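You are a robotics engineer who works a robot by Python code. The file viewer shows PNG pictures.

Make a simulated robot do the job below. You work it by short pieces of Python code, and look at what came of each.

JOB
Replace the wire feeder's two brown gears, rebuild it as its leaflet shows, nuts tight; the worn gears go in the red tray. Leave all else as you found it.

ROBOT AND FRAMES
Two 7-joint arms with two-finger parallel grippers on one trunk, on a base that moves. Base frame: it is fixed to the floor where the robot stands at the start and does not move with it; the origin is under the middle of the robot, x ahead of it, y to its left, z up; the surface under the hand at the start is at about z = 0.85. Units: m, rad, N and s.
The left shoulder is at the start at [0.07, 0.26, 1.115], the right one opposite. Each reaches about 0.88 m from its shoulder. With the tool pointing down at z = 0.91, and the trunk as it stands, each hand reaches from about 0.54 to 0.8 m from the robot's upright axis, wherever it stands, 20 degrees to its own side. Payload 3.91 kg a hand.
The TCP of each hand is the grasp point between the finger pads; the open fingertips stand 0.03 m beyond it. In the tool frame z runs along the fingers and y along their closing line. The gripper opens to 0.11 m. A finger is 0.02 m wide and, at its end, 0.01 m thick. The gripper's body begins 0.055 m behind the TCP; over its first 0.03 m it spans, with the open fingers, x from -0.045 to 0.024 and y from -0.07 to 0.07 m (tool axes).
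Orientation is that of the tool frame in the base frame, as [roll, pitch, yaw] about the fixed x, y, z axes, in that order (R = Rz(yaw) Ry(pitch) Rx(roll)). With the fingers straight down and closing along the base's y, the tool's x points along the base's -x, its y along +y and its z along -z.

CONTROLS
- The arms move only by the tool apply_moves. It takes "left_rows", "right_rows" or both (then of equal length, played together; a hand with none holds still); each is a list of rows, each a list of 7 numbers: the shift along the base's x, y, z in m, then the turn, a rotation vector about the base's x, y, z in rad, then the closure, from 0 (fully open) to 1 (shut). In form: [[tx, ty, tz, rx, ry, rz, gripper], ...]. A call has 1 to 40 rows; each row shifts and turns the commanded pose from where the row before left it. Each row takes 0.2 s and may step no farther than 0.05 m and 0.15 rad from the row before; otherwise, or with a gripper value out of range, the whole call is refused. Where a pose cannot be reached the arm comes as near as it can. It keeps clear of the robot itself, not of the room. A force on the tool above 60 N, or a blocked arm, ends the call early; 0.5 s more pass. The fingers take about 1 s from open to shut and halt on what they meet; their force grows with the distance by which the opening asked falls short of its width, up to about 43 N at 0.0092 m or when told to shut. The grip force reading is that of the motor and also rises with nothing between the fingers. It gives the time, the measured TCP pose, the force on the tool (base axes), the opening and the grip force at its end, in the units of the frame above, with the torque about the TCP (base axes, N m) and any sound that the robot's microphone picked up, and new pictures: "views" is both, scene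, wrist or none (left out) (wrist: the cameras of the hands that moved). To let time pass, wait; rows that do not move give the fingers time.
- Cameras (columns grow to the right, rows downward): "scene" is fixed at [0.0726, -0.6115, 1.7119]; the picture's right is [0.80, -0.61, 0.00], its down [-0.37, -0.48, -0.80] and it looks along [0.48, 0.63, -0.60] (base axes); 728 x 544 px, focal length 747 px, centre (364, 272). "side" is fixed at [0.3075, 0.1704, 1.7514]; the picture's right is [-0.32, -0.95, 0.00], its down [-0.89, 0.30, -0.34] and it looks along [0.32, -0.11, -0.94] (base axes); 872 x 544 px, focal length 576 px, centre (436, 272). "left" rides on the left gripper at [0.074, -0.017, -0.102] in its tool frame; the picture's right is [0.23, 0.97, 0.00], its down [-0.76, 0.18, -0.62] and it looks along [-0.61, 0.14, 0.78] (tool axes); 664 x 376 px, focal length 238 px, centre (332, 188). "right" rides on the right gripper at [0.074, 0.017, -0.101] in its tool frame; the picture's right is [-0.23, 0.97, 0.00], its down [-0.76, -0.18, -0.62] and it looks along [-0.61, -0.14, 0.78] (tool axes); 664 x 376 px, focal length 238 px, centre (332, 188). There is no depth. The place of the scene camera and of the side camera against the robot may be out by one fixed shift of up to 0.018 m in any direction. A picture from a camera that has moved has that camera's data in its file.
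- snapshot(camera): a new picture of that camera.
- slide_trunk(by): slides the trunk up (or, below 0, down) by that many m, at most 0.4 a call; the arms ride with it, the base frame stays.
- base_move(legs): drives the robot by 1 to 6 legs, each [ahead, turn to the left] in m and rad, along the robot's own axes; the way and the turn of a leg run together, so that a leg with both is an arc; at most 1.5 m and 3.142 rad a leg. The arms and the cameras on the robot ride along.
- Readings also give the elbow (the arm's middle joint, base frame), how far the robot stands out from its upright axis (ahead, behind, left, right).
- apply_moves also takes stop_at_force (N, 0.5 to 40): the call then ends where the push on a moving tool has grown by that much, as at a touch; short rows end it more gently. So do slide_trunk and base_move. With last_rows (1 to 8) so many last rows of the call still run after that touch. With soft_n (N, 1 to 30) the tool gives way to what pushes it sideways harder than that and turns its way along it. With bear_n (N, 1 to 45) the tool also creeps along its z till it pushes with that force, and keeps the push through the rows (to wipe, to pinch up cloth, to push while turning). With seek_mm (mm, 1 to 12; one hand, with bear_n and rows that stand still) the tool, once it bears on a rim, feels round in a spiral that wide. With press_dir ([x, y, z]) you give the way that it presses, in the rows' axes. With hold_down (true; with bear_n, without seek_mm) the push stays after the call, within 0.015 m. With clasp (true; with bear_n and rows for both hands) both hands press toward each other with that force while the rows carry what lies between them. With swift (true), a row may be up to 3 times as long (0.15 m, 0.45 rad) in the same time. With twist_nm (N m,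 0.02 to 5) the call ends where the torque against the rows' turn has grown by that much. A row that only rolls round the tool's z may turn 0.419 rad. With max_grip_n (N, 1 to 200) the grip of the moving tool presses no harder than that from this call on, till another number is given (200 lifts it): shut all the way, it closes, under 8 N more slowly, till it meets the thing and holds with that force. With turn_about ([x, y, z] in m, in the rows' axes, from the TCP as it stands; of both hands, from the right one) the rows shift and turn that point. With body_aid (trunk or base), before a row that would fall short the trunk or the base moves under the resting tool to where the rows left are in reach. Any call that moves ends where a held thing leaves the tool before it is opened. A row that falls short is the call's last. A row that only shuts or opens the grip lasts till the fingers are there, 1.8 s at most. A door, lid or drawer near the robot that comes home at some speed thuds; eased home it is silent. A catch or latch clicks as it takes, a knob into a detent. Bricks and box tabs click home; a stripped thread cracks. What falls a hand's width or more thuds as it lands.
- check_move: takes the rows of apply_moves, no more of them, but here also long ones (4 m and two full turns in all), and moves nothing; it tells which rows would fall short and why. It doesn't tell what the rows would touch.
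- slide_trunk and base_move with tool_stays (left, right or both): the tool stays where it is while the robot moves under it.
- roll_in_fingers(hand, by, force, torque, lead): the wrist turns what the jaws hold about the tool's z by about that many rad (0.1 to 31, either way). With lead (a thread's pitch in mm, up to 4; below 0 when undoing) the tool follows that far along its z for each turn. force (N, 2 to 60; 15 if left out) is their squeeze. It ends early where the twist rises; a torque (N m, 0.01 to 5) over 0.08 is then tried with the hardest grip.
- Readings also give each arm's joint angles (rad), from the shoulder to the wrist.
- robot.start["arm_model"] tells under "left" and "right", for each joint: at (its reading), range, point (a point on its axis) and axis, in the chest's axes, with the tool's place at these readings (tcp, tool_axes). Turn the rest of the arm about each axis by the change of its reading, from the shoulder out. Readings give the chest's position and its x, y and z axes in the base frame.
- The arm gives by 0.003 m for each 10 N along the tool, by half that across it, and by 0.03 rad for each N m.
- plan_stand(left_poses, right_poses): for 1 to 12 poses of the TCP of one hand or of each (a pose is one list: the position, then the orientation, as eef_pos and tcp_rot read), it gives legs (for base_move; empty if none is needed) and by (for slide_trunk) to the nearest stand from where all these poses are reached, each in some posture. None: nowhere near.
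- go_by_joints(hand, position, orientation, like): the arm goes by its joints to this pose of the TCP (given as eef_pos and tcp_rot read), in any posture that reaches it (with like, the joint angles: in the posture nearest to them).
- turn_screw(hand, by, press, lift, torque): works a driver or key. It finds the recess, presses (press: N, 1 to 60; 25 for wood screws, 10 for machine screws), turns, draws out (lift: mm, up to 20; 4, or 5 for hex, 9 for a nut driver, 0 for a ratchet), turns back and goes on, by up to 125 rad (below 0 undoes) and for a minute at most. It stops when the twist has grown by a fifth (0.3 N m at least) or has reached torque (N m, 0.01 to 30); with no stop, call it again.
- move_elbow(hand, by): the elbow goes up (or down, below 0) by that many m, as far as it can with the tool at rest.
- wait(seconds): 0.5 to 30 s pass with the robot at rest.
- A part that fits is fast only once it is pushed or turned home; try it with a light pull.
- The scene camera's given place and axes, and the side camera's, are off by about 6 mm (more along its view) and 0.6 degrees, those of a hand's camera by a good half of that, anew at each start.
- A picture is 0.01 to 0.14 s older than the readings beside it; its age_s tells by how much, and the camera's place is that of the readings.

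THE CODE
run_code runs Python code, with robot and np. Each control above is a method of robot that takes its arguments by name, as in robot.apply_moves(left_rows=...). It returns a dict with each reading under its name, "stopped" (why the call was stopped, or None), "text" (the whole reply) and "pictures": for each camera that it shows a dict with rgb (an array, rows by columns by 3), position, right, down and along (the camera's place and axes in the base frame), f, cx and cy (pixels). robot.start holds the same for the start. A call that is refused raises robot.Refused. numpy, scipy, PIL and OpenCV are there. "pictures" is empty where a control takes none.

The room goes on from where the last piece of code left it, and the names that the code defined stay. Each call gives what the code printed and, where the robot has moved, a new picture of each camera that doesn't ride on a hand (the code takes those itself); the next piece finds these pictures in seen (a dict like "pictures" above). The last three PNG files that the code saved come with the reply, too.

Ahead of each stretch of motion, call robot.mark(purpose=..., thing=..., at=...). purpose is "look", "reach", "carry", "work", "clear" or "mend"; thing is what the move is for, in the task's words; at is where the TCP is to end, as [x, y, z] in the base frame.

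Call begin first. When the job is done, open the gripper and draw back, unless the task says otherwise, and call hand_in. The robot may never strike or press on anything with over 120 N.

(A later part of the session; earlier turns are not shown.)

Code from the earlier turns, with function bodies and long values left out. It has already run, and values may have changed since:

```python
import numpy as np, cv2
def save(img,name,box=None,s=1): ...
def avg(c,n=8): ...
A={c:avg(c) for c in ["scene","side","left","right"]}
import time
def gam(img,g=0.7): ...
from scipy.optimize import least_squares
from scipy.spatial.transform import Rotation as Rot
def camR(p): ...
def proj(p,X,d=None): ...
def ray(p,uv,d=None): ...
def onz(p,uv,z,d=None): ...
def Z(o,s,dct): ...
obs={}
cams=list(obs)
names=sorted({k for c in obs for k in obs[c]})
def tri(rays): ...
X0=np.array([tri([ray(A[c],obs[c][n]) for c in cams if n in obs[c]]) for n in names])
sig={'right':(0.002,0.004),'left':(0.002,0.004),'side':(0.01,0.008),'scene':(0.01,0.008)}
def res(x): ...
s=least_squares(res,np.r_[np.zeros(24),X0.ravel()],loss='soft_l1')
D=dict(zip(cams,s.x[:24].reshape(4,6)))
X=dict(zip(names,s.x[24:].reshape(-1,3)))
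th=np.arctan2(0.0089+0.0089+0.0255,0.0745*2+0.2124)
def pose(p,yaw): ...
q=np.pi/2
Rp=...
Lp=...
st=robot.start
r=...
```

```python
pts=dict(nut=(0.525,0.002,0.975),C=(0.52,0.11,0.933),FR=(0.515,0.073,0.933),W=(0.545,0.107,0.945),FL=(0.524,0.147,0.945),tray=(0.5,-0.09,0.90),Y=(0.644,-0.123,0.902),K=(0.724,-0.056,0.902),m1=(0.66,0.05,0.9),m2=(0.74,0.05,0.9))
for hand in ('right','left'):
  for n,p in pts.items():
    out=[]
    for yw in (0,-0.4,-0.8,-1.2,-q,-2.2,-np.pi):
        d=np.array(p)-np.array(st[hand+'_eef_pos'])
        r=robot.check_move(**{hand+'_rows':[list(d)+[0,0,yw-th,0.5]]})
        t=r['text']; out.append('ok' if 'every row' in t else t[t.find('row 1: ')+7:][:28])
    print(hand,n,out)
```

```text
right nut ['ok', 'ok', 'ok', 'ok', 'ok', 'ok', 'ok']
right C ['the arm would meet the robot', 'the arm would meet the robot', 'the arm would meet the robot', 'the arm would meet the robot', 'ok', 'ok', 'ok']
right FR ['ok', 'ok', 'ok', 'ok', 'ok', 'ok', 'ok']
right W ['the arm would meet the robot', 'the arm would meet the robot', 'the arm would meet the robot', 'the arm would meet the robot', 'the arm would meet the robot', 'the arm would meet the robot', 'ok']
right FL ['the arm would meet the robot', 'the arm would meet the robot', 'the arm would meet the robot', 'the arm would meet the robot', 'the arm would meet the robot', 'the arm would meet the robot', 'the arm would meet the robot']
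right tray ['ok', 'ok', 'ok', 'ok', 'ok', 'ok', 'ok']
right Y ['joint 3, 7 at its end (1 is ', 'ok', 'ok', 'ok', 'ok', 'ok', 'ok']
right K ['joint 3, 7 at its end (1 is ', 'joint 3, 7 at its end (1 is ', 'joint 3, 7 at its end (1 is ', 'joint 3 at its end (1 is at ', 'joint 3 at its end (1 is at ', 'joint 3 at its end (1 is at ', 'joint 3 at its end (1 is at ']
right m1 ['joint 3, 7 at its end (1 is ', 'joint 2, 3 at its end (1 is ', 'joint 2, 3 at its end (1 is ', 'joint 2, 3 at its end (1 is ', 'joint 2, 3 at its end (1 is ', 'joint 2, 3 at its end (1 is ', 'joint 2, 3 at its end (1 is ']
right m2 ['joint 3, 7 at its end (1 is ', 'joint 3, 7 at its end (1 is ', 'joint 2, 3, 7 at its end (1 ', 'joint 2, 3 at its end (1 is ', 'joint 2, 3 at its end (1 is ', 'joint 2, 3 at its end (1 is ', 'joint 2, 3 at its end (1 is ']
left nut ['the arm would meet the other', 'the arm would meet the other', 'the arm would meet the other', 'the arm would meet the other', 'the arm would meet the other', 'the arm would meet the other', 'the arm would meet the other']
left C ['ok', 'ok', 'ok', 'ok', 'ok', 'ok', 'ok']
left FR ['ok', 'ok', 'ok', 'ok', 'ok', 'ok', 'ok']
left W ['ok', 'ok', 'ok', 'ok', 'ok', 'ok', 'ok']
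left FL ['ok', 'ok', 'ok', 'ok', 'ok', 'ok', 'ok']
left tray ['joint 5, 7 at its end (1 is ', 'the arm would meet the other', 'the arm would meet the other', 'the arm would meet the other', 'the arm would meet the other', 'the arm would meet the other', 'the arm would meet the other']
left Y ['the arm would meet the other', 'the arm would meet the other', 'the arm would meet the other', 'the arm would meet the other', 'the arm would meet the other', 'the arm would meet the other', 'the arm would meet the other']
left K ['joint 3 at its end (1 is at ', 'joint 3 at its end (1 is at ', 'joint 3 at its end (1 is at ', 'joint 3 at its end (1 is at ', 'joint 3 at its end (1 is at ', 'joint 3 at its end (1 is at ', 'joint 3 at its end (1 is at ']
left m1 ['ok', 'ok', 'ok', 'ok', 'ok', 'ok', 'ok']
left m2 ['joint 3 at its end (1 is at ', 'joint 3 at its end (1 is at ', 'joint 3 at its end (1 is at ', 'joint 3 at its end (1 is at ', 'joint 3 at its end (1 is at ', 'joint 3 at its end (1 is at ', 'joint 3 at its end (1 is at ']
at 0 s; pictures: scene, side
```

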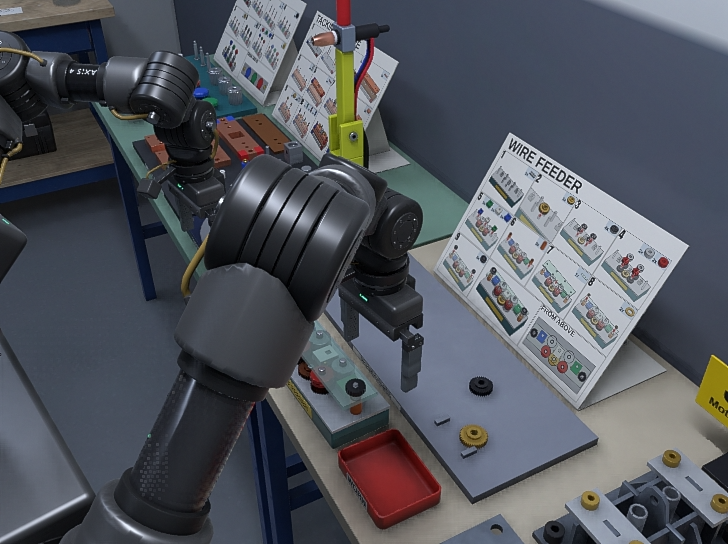

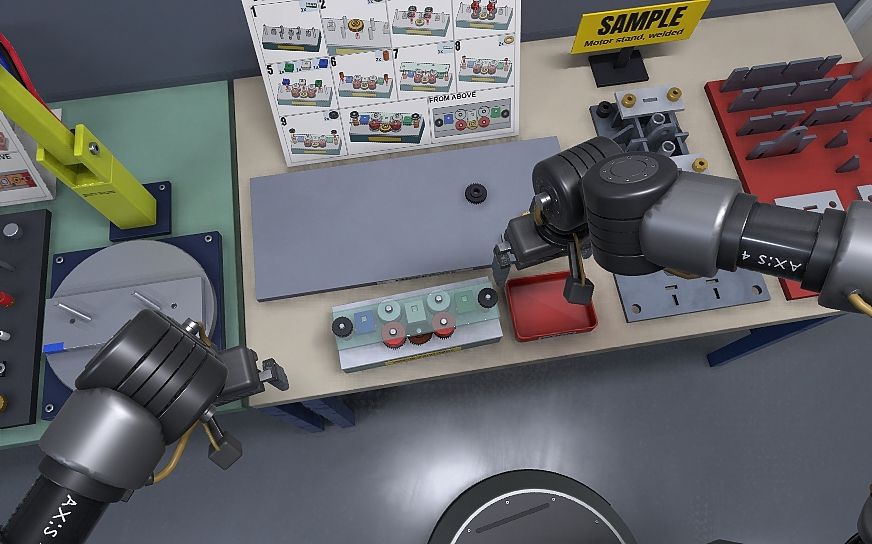

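```python
AM=robot.start['arm_model']
def fk(hand,qv):
    m=AM[hand];R=np.eye(3);t=np.zeros(3);pts=[]
    for i in range(7):
        a=np.array(m['axis'][i]);a=a/np.linalg.norm(a);p=np.array(m['point'][i])
        pts.append(R@p+t)
        Ri=Rot.from_rotvec(a*(qv[i]-m['at'][i])).as_matrix()
        t=R@(p-Ri@p)+t;R=R@Ri
    return R@np.array(m['tcp'])+t,R@np.array(m['tool_axes']).T,pts
def Rt(yaw): return Rot.from_euler('xyz',[np.pi,0,np.pi+yaw]).as_matrix()
def ik(hand,p,R,q0,free7=True):
    rg=np.array(AM[hand]['range']);mid=rg.mean(1);hw=(rg[:,1]-rg[:,0])/2
    def f(qv):
        pp,RR,_=fk(hand,qv)
        e=Rot.from_matrix(RR@R.T).as_rotvec()
        marg=np.minimum(qv-rg[:,0],rg[:,1]-qv)
        return np.r_[(pp-p)*1000,e*300,3*np.maximum(0,0.6-marg[:6])**2,0.05*(qv-q0)[:6]]
    lo=rg[:,0].copy();hi=rg[:,1].copy();lo[6]=-9;hi[6]=9
    s=least_squares(f,np.clip(q0,lo+1e-3,hi-1e-3),bounds=(lo,hi),max_nfev=60)
    qv=s.x;return qv,np.linalg.norm(s.fun[:6]),np.minimum(qv-rg[:,0],rg[:,1]-qv)[:6].min()
def chest(p,bx,by,h,dz):
    Rz=Rot.from_euler('z',h).as_matrix();return Rz.T@(np.array(p)-np.array([bx,by,1.1146+dz]))
t0=time.time()
for (bx,by,h) in [(0,0,0),(0,0,0.25)]:
  for dz in (0,0.12,0.24):
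    print('stand',bx,by,h,dz)
    for n in ['nut','C','tray','K','m1']:
        qv,e,m=ik('right',chest(pts[n],bx,by,h,dz),Rt(-th-h),np.array(AM['right']['at']))
        print('  R',n,np.round(qv,2),round(e,1),round(m,2))
    for n,p in dict(NL=(0.55,0.214,0.975),C=(0.537,0.108,0.96),m=(0.72,0.22,0.9)).items():
        qv,e,m=ik('left',chest(p,bx,by,h,dz),Rt(-th-h),np.array(AM['left']['at']))
        print('  L',n,np.round(qv,2),round(e,1),round(m,2))
print(time.time()-t0)
```

```text
stand 0 0 0 0
  R nut [ 2.15 -0.09 -2.09  1.5  -1.04  0.62 -3.  ] 0.0 0.32
  R C [ 2.01 -0.37 -2.07  1.14 -1.11  0.64 -3.03] 0.0 0.03
  R tray [ 2.03  0.15 -2.12  1.81 -1.01  0.34 -2.97] 0.0 0.45
  R K [ 1.77 -0.28 -2.57  0.5  -1.01  0.97 -3.58] 30.3 0.0
  R m1 [ 1.87 -0.4  -2.57  0.71 -0.8   0.96 -3.19] 18.1 0.0
  L NL [ 2.18  0.38 -2.21  1.7  -1.11  0.51  2.71] 0.0 0.35
  L C [ 2.14  0.16 -2.15  1.67 -1.04  0.51  2.93] 0.0 0.41
  L m [ 1.77 -0.04 -2.57  0.5  -1.13  0.95  2.13] 7.7 0.0
stand 0 0 0 0.12
  R nut [ 1.88 -0.09 -2.09  1.48 -1.05  0.36 -3.01] 0.0 0.31
  R C [ 1.72 -0.38 -2.06  1.05 -1.16  0.38 -3.11] 0.0 0.02
  R tray [ 1.75  0.14 -2.13  1.71 -1.02  0.1  -3.04] 0.0 0.44
  R K [ 1.55 -0.28 -2.57  0.4  -0.91  0.83 -3.56] 34.6 0.0
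  R m1 [ 1.63 -0.4  -2.57  0.62 -0.79  0.79 -3.24] 24.8 0.0
  L NL [ 1.91  0.4  -2.17  1.69 -1.08  0.26  2.71] 0.0 0.39
  L C [ 1.87  0.17 -2.14  1.64 -1.04  0.26  2.91] 0.0 0.43
  L m [ 1.55 -0.05 -2.57  0.4  -0.97  0.86  2.21] 9.1 0.0
stand 0 0 0 0.24
  R nut [ 1.59 -0.11 -2.09  1.32 -1.07  0.15 -3.14] 0.0 0.3
  R C [ 1.1  -0.4  -1.    0.49 -1.44 -0.86 -3.9 ] 4.3 0.0
  R tray [ 1.45  0.12 -2.11  1.47 -1.01 -0.07 -3.23] 0.0 0.45
  R K [ 1.34 -0.27 -2.57  0.32 -0.78  0.69 -3.53] 56.7 0.0
  R m1 [ 1.36 -0.4  -2.57  0.45 -0.76  0.63 -3.33] 46.1 0.0
  L NL [ 1.63  0.39 -2.13  1.55 -1.04  0.06  2.61] 0.0 0.43
  L C [ 1.59  0.15 -2.12  1.47 -1.03  0.07  2.79] 0.0 0.44
  L m [ 1.33 -0.05 -2.57  0.31 -0.78  0.74  2.29] 29.7 0.0
stand 0 0 0.25 0
  R nut [ 2.2   0.24 -2.14  1.82 -1.03  0.5  -2.8 ] 0.0 0.42
  R C [ 2.06 -0.03 -2.11  1.54 -1.03  0.51 -2.77] 0.0 0.37
  R tray [ 2.08  0.48 -2.16  2.09 -1.06  0.23 -2.81] 0.0 0.4
  R K [ 1.84  0.11 -2.33  0.79 -1.21  0.7  -3.64] 0.0 0.23
  R m1 [ 1.89 -0.01 -2.25  1.   -1.14  0.62 -3.3 ] 0.0 0.32
  L NL [ 2.11  0.01 -2.19  1.35 -1.08  0.65  2.54] 0.0 0.37
  L C [ 2.08 -0.18 -2.11  1.31 -1.08  0.64  2.71] 0.0 0.23
  L m [ 1.76 -0.29 -2.57  0.47 -0.94  0.95  2.26] 54.5 0.0
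stand 0 0 0.25 0.12
  R nut [ 1.93  0.24 -2.14  1.8  -1.03  0.23 -2.81] 0.0 0.43
  R C [ 1.79 -0.04 -2.11  1.48 -1.05  0.27 -2.82] 0.0 0.36
  R tray [ 1.76  0.47 -2.15  1.99 -1.05 -0.04 -2.88] 0.0 0.41
  R K [ 1.59  0.09 -2.25  0.63 -1.15  0.54 -3.69] 0.0 0.32
  R m1 [ 1.63 -0.02 -2.2   0.87 -1.11  0.44 -3.37] 0.0 0.36
  L NL [ 1.86  0.03 -2.16  1.35 -1.06  0.41  2.54] 0.0 0.4
  L C [ 1.82 -0.17 -2.09  1.28 -1.09  0.39  2.68] 0.0 0.23
  L m [ 1.54 -0.29 -2.57  0.38 -0.86  0.81  2.28] 60.0 0.0
stand 0 0 0.25 0.24
  R nut [ 1.63  0.22 -2.13  1.66 -1.03  0.02 -2.93] 0.0 0.44
  R C [ 1.5  -0.06 -2.09  1.26 -1.06  0.08 -2.98] 0.0 0.34
  R tray [ 1.44  0.45 -2.1   1.75 -1.01 -0.22 -3.07] 0.0 0.46
  R K [ 1.33 -0.04 -2.57  0.33 -0.83  0.76 -3.54] 4.4 0.0
  R m1 [ 1.34 -0.18 -2.37  0.41 -0.98  0.55 -3.49] 0.0 0.2
  L NL [ 1.59  0.01 -2.13  1.18 -1.05  0.22  2.42] 0.0 0.41
  L C [ 1.52 -0.2  -2.08  1.07 -1.11  0.19  2.53] 0.0 0.2
  L m [ 1.34 -0.28 -2.57  0.3  -0.73  0.67  2.29] 82.5 0.0
11.53549861907959
at 0 s; pictures: none, as the robot has not moved
```

```python
RP=dict(nut=(0.525,0.002,0.975),C=(0.52,0.11,0.94),FL=(0.524,0.147,0.95),FLup=(0.524,0.147,1.01),tray=(0.5,-0.09,0.90),K=(0.724,-0.056,0.905),m1=(0.66,0.07,0.9))
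LP=dict(NL=(0.55,0.214,0.975),C=(0.537,0.108,0.96),Cup=(0.537,0.108,1.02),m=(0.69,0.25,0.9))
for (a,h,dz) in [(0.04,0.23,0),(0.07,0.25,0),(0.07,0.25,0.08)]:
    bx=a*np.sin(h)/h;by=a*(1-np.cos(h))/h
    print('stand',a,h,dz)
    for hand,PP in (('right',RP),('left',LP)):
      for n,p in PP.items():
        qv,e,m=ik(hand,chest(p,bx,by,h,dz),Rt(-th-h),np.array(AM[hand]['at']))
        print('  ',hand,n,np.round(qv,2),round(e,1),round(m,2))
```

```text
stand 0.04 0.23 0
   right nut [ 2.23  0.23 -2.11  1.95 -1.    0.47 -2.68] 0.0 0.46
   right C [ 2.1  -0.04 -2.06  1.68 -1.01  0.48 -2.65] 0.0 0.36
   right FL [ 2.1  -0.13 -2.04  1.52 -1.05  0.55 -2.69] 0.0 0.27
   right FLup [ 2.23 -0.13 -2.05  1.49 -1.04  0.69 -2.71] 0.0 0.27
   right tray [ 2.09  0.46 -2.14  2.22 -1.04  0.19 -2.68] 0.0 0.29
   right K [ 1.92  0.2  -2.26  1.12 -1.15  0.57 -3.44] 0.0 0.31
   right m1 [ 1.92 -0.02 -2.2   1.17 -1.1   0.56 -3.15] 0.0 0.36
   left NL [ 2.16  0.11 -2.15  1.6  -1.04  0.57  2.69] 0.0 0.41
   left C [ 2.12 -0.09 -2.06  1.55 -1.04  0.56  2.88] 0.0 0.31
   left Cup [ 2.25 -0.1  -2.07  1.51 -1.03  0.71  2.86] 0.0 0.3
   left m [ 1.8  -0.23 -2.55  0.58 -1.08  0.96  2.17] 0.1 0.02
stand 0.07 0.25 0
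   right nut [ 2.26  0.26 -2.08  2.08 -0.98  0.43 -2.56] 0.0 0.43
   right C [ 2.13 -0.01 -2.03  1.81 -0.99  0.43 -2.53] 0.0 0.39
   right FL [ 2.12 -0.09 -2.01  1.67 -1.03  0.5  -2.57] 0.0 0.31
   right FLup [ 2.25 -0.09 -2.01  1.64 -1.02  0.65 -2.59] 0.0 0.31
   right tray [ 2.11  0.47 -2.14  2.35 -1.03  0.14 -2.56] 0.0 0.16
   right K [ 1.96  0.3  -2.23  1.35 -1.13  0.48 -3.31] 0.0 0.34
   right m1 [ 1.96  0.06 -2.17  1.39 -1.07  0.49 -3.01] 0.0 0.39
   left NL [ 2.19  0.12 -2.13  1.71 -1.02  0.54  2.78] 0.0 0.44
   left C [ 2.14 -0.09 -2.01  1.66 -1.03  0.52  2.96] 0.0 0.32
   left Cup [ 2.27 -0.08 -2.01  1.62 -1.02  0.67  2.94] 0.0 0.32
   left m [ 1.85 -0.13 -2.3   0.82 -1.16  0.71  2.2 ] 0.0 0.27
stand 0.07 0.25 0.08
   right nut [ 2.06  0.24 -2.1   2.09 -1.    0.23 -2.56] 0.0 0.42
   right C [ 1.94 -0.03 -2.06  1.79 -1.02  0.25 -2.55] 0.0 0.38
   right FL [ 1.93 -0.11 -2.03  1.65 -1.05  0.32 -2.58] 0.0 0.3
   right FLup [ 2.07 -0.09 -2.01  1.67 -1.03  0.45 -2.57] 0.0 0.31
   right tray [ 1.87  0.46 -2.16  2.29 -1.06 -0.07 -2.61] 0.0 0.22
   right K [ 1.79  0.31 -2.18  1.31 -1.09  0.34 -3.33] 0.0 0.37
   right m1 [ 1.79  0.06 -2.15  1.33 -1.06  0.34 -3.04] 0.0 0.41
   left NL [ 2.01  0.12 -2.12  1.72 -1.02  0.36  2.78] 0.0 0.44
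   left C [ 1.95 -0.1  -2.03  1.65 -1.05  0.34  2.95] 0.0 0.3
   left Cup [ 2.09 -0.09 -2.01  1.66 -1.03  0.48  2.97] 0.0 0.31
   left m [ 1.69 -0.14 -2.25  0.74 -1.14  0.58  2.17] 0.0 0.27
at 0 s; pictures: none, as the robot has not moved
```

```python
robot.mark(purpose="reach",thing="wire feeder",at=[0.523,-0.065,1.075])
S=robot.base_move(legs=[[0.06,0.24]],tool_stays="both")
print(S['text'])
B={c:avg(c,4) for c in ["left","right"]}
save(B['left']['rgb'],'l.png',s=2);save(B['right']['rgb'],'r.png',s=2)
```

```text
time: 3.0
left_eef_pos: [0.4884, 0.356, 1.0506]
left_tcp_rot: [3.141, -0.003, 3.138]
left_wrist_force: [-0.1, 0.1, 0.6]
left_ft_torque: [0.01, -0.01, 0.0]
left_grip_width: 0.1099
left_grasp_force: 0.1
left_joint angles: [2.279, 0.518, -2.0, 1.841, -1.367, 0.569, 2.574]
left_elbow: [0.291, 0.4988, 1.3289]
right_eef_pos: [0.5235, -0.0672, 1.0738]
right_tcp_rot: [3.138, 0.0, 3.14]
right_wrist_force: [-0.2, -0.6, -0.1]
right_ft_torque: [-0.03, 0.02, -0.01]
right_grip_width: 0.1101
right_grasp_force: 0.2
right_joint angles: [2.698, 0.267, -2.463, 2.091, -0.649, 0.726, -2.801]
right_elbow: [0.3824, -0.2662, 1.4393]
trunk travel left (down, up): [-0.626, 0.314]
robot x, y, heading: [0.0587, 0.005, 0.243]
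stands out: [0.55, 0.284, 0.498, 0.414]
chest position: [0.0605, 0.0077, 1.1156]
chest axes: [[0.9719, 0.2355, -0.0003], [-0.2355, 0.9719, -0.0002], [0.0003, 0.0003, 1.0]]
at 3 s; pictures: scene, side, l.png, r.png
```

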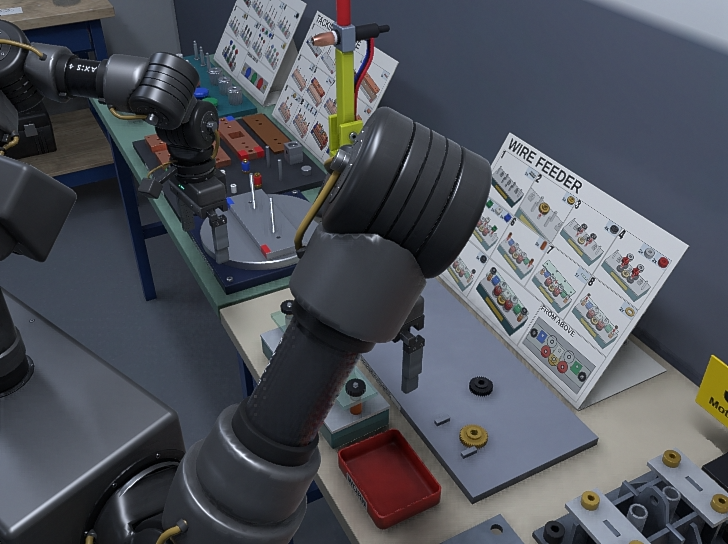

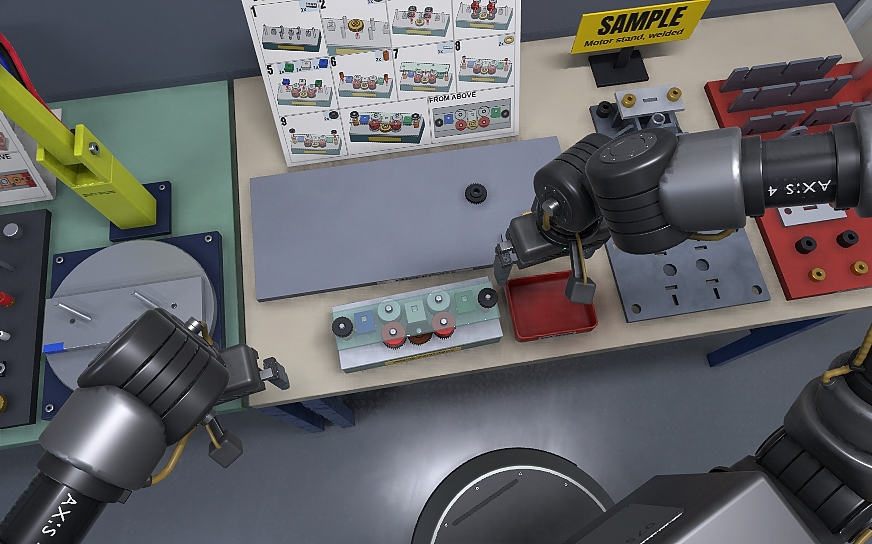

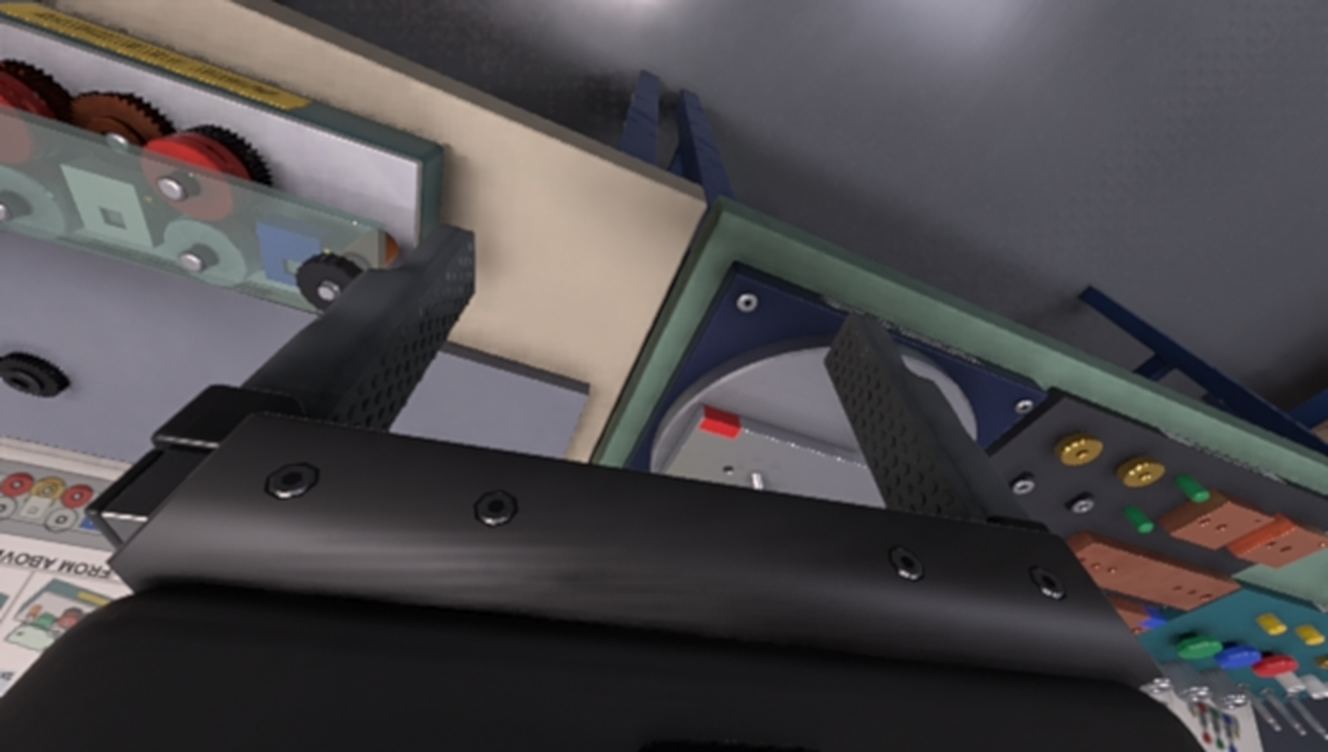

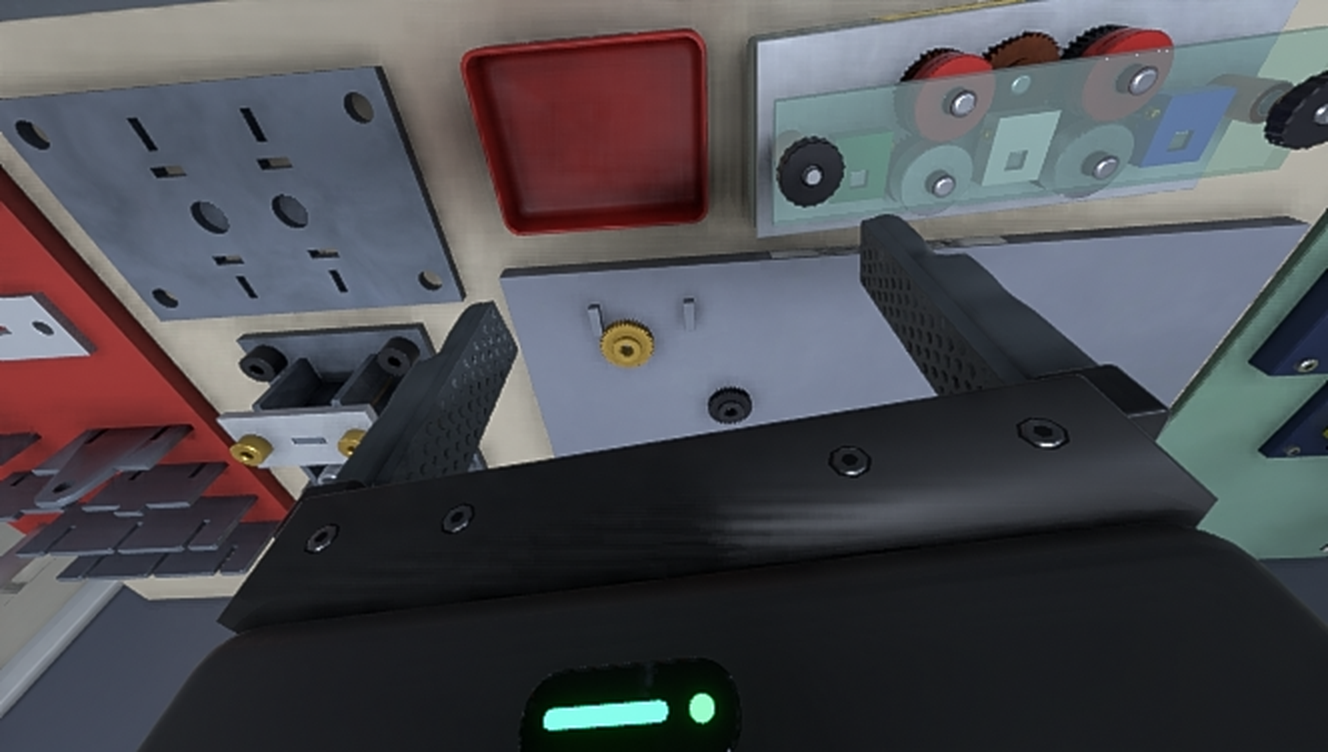

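```python
def Rof(S,h): return Rot.from_euler('xyz',S[h+'_tcp_rot']).as_matrix()
def Pof(S,h): return np.array(S[h+'_eef_pos'],float)
G={'left':0.0,'right':0.0}
def clo(w): return float(np.clip(1-w/0.11,0,1))
def path_rows(p0,R0,g0,wps,v=0.04,w=0.13,n=None):
    """wps: list of (pos,R,grip); corners are rounded, speed eased at both ends"""
    Ps=[np.array(p0)];Rs=[R0];Gs=[g0]
    for p,R,g in wps:
        Ps.append(np.array(p,float));Rs.append(Rs[-1] if R is None else R);Gs.append(Gs[-1] if g is None else g)
    rv=[Rot.from_matrix(Rs[i+1]@Rs[i].T).as_rotvec() for i in range(len(wps))]
    L=np.array([max(np.linalg.norm(Ps[i+1]-Ps[i])/v,np.linalg.norm(rv[i])/w,1e-6) for i in range(len(wps))])
    cum=np.r_[0,np.cumsum(L)]
    N=n or max(1,int(np.ceil(cum[-1]+(1.2 if cum[-1]>1 else 0))))
    wt=np.ones(N)
    if N>=3: wt[0]=0.5;wt[-1]=0.4
    ss=np.cumsum(wt)/wt.sum()*cum[-1]
    rows=[];pp=Ps[0];RR=Rs[0]
    for s_ in ss:
        i=min(np.searchsorted(cum,s_-1e-9)-1,len(wps)-1);i=max(i,0);f=np.clip((s_-cum[i])/L[i],0,1)
        p=Ps[i]+f*(Ps[i+1]-Ps[i]);R=Rot.from_rotvec(f*rv[i]).as_matrix()@Rs[i];g=Gs[i]+f*(Gs[i+1]-Gs[i])
        rows.append([float(a) for a in np.r_[p-pp,Rot.from_matrix(R@RR.T).as_rotvec(),np.clip(g,0,1)]]);pp=p;RR=R
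    return rows
def yawof(S,h):
    R=Rof(S,h);return np.arctan2(-R[1,0],-R[0,0])
def show(S,hs=('left','right')):
    for h in hs:
        R=Rof(S,h)
        print(h,'p',Pof(S,h),'yaw+th %.3f'%(yawof(S,h)+th),'tilt',R[:2,2],'F',S[h+'_wrist_force'],'T',S[h+'_ft_torque'],'w',S[h+'_grip_width'],'gf',S[h+'_grasp_force'],'q',S[h+'_joint angles'])
    print('t',S['time'],'stopped',S['stopped'],[ (k,S[k]) for k in S if 'sound' in k or 'heard' in k])
def go(left=None,right=None,v=0.04,w=0.13,dry=False,**kw):
    global S
    rows={}
    for h,wp in (('left',left),('right',right)):
        if wp is not None: rows[h]=path_rows(Pof(S,h),Rof(S,h),G[h],wp,v,w)
    N=max(len(r) for r in rows.values())
    for h,wp in (('left',left),('right',right)):
        if wp is not None and len(rows[h])<N: rows[h]=path_rows(Pof(S,h),Rof(S,h),G[h],wp,v,w,N)
    a={h+'_rows':r for h,r in rows.items()}
    c=robot.check_move(**a)['text']
    if dry or 'every row is in reach' not in c:
        print('CHECK',N,c)
        if dry: return
        raise RuntimeError('not in reach')
    S=robot.apply_moves(**a,**kw)
    for h in rows: G[h]=rows[h][-1][6]
    show(S,list(rows));return S
def grip(h,c,**kw):
    global S
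    S=robot.apply_moves(**{h+'_rows':[[0,0,0,0,0,0,c]]},**kw);G[h]=c;show(S,[h])
V=[]
def look(c,n=4):
    p=avg(c,n);p['cam']=c;p['S']={k:v for k,v in S.items() if k!='pictures'};V.append(p);print('view',len(V)-1,c);return p
for c in ('left','right'): A[c]['cam']=c
robot.mark(purpose="reach",thing="right nut",at=[0.525,0.002,1.012])
go(right=[((0.525,0.002,1.012),Rt(-th-q),clo(0.05))],left=[((0.556,0.275,1.03),Rt(-th-q),clo(0.05))])
save(gam(look('right')['rgb']),'r.png',s=2);save(gam(look('left')['rgb']),'l.png',s=2)
```

```text
left p [0.555  0.2752 1.0285] yaw+th -1.572 tilt [ 0.0016 -0.0002] F [-0.1, -0.4, -0.3] T [-0.03, -0.04, -0.01] w 0.0499 gf 0.1 q [2.299, 0.204, -2.231, 1.637, -1.04, 0.675, 1.019]
right p [0.5224 0.004  1.0132] yaw+th -1.572 tilt [-0.0006  0.0001] F [-0.4, 0.1, 0.0] T [0.02, -0.03, -0.02] w 0.0503 gf 0.0 q [2.346, 0.237, -2.1, 2.009, -0.963, 0.553, -1.045]
t 6.9 stopped None []
view 0 right
view 1 left
at 7 s; pictures: scene, side, r.png, l.png
```

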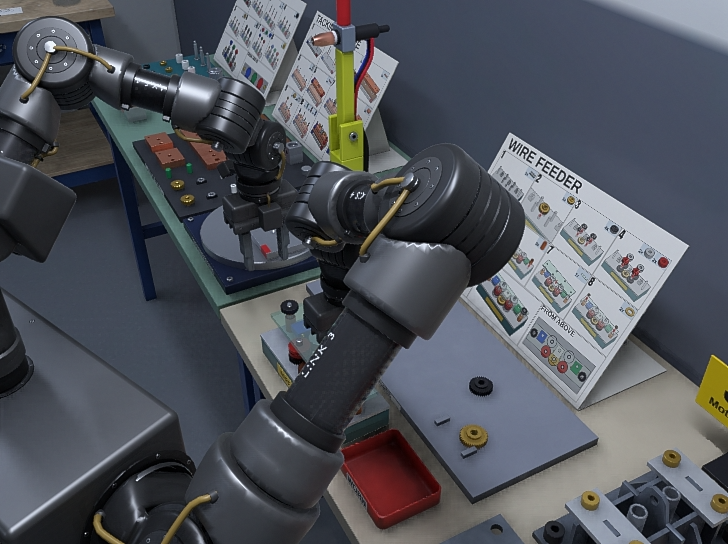

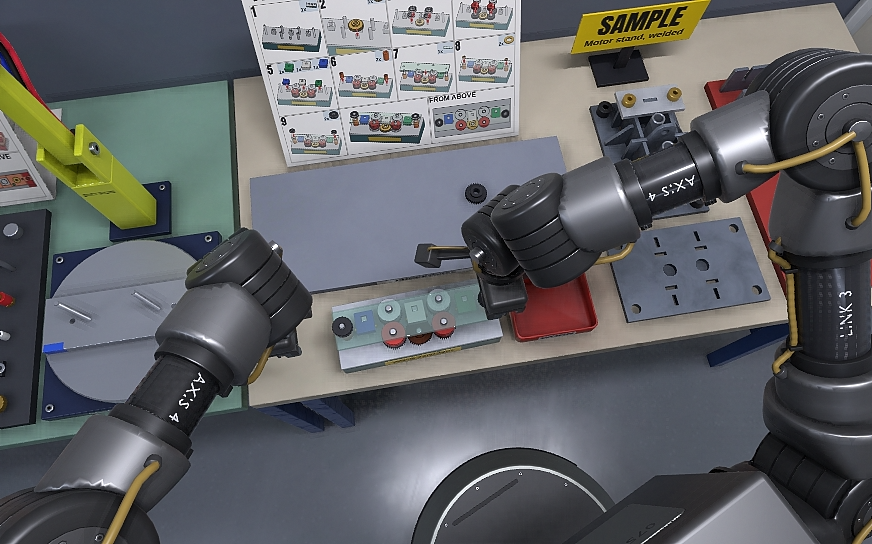

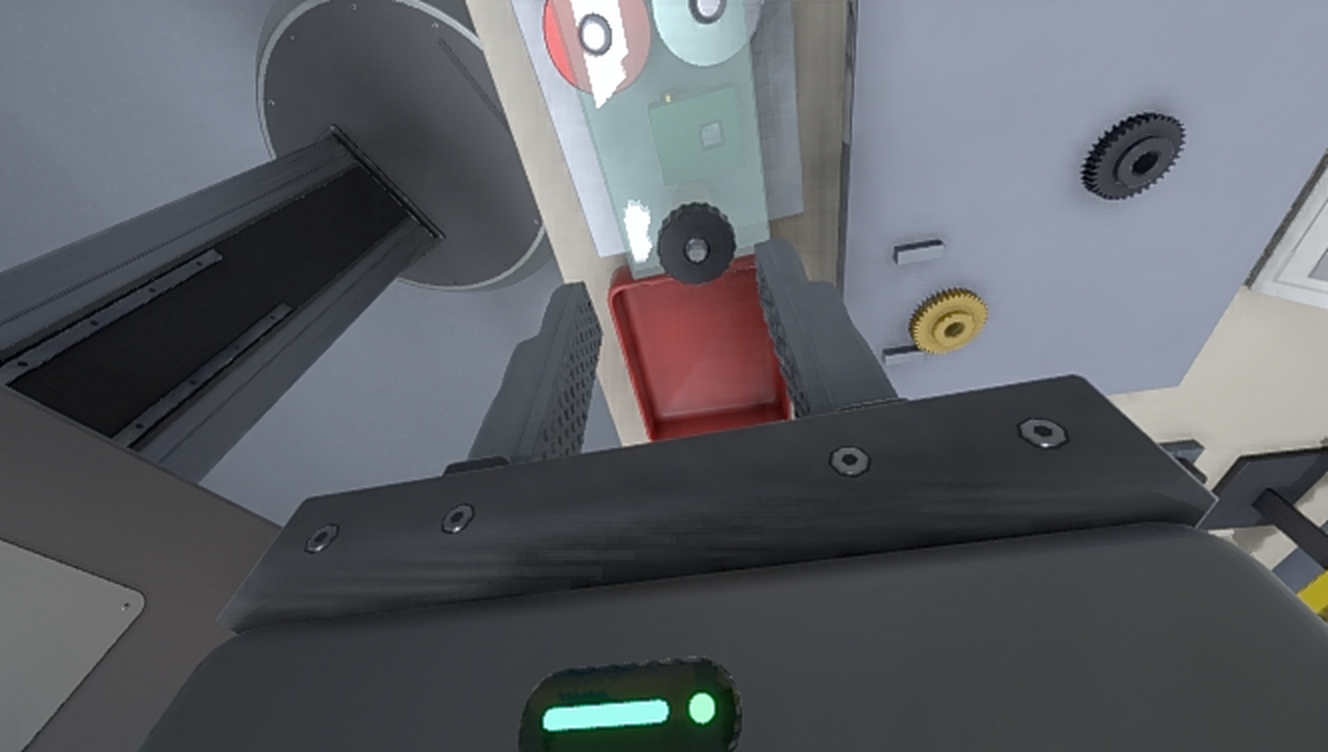

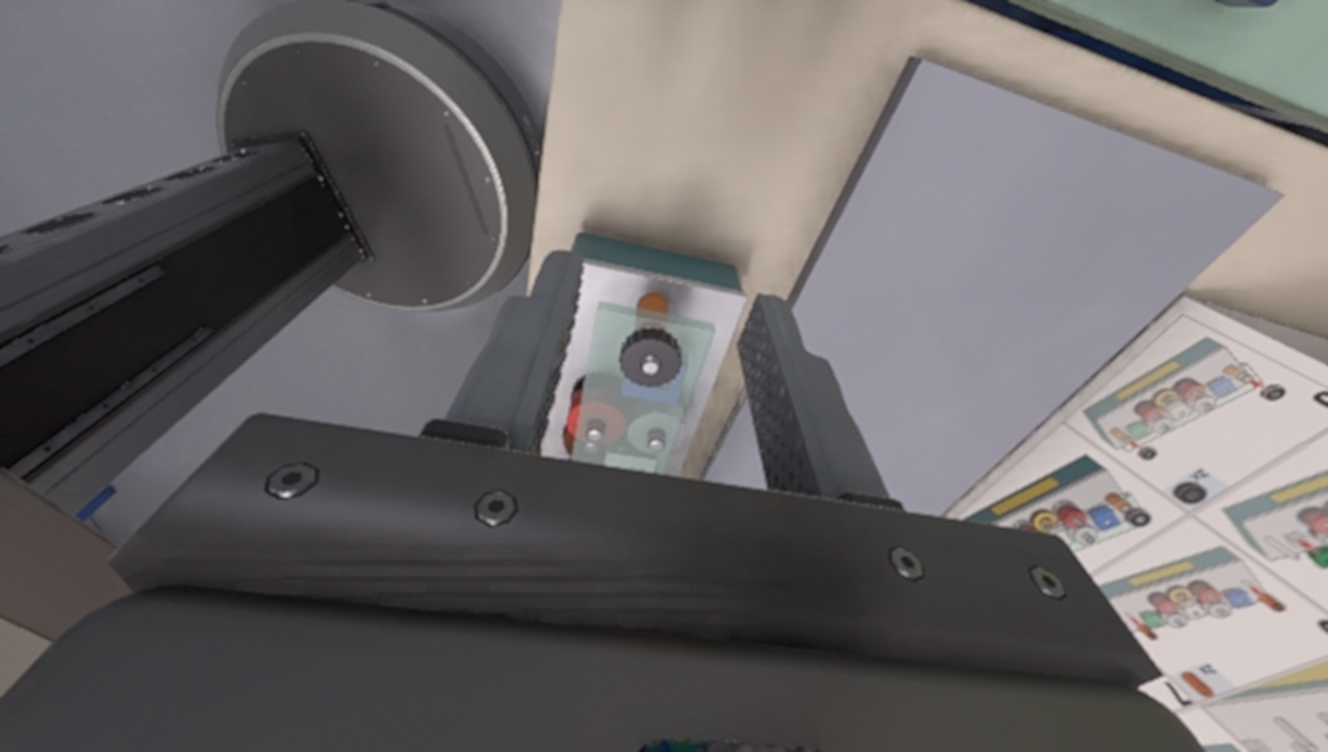

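```python
print(S['text'])
save(gam(V[0]['rgb']),'a.png',(260,0,420,160),8)
save(gam(V[0]['rgb']),'b.png',(430,40,610,200),7)
save(gam(V[1]['rgb']),'c.png',(260,105,400,245),8)
```

```text
time: 6.9
left_eef_pos: [0.555, 0.2752, 1.0285]
left_tcp_rot: [3.14, 0.0, 1.45]
left_wrist_force: [-0.1, -0.4, -0.3]
left_ft_torque: [-0.03, -0.04, -0.01]
left_grip_width: 0.0499
left_grasp_force: 0.1
left_joint angles: [2.299, 0.204, -2.231, 1.637, -1.04, 0.675, 1.019]
left_elbow: [0.3373, 0.397, 1.3531]
right_eef_pos: [0.5224, 0.004, 1.0132]
right_tcp_rot: [-3.141, 0.0, 1.45]
right_wrist_force: [-0.4, 0.1, 0.0]
right_ft_torque: [0.02, -0.03, -0.02]
right_grip_width: 0.0503
right_grasp_force: 0.0
right_joint angles: [2.346, 0.237, -2.1, 2.009, -0.963, 0.553, -1.045]
right_elbow: [0.472, -0.2254, 1.3664]
left joints allow a turn about the tool's z of: [4.189, -2.094]
right joints allow a turn about the tool's z of: [4.014, -1.92]
trunk travel left (down, up): [-0.626, 0.314]
robot x, y, heading: [0.0586, 0.005, 0.243]
stands out: [0.607, 0.284, 0.387, 0.396]
chest position: [0.0603, 0.0076, 1.1152]
chest axes: [[0.9719, 0.2353, -0.0001], [-0.2353, 0.9719, -0.0001], [0.0001, 0.0002, 1.0]]
at 7 s; pictures: a.png, b.png, c.png
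```

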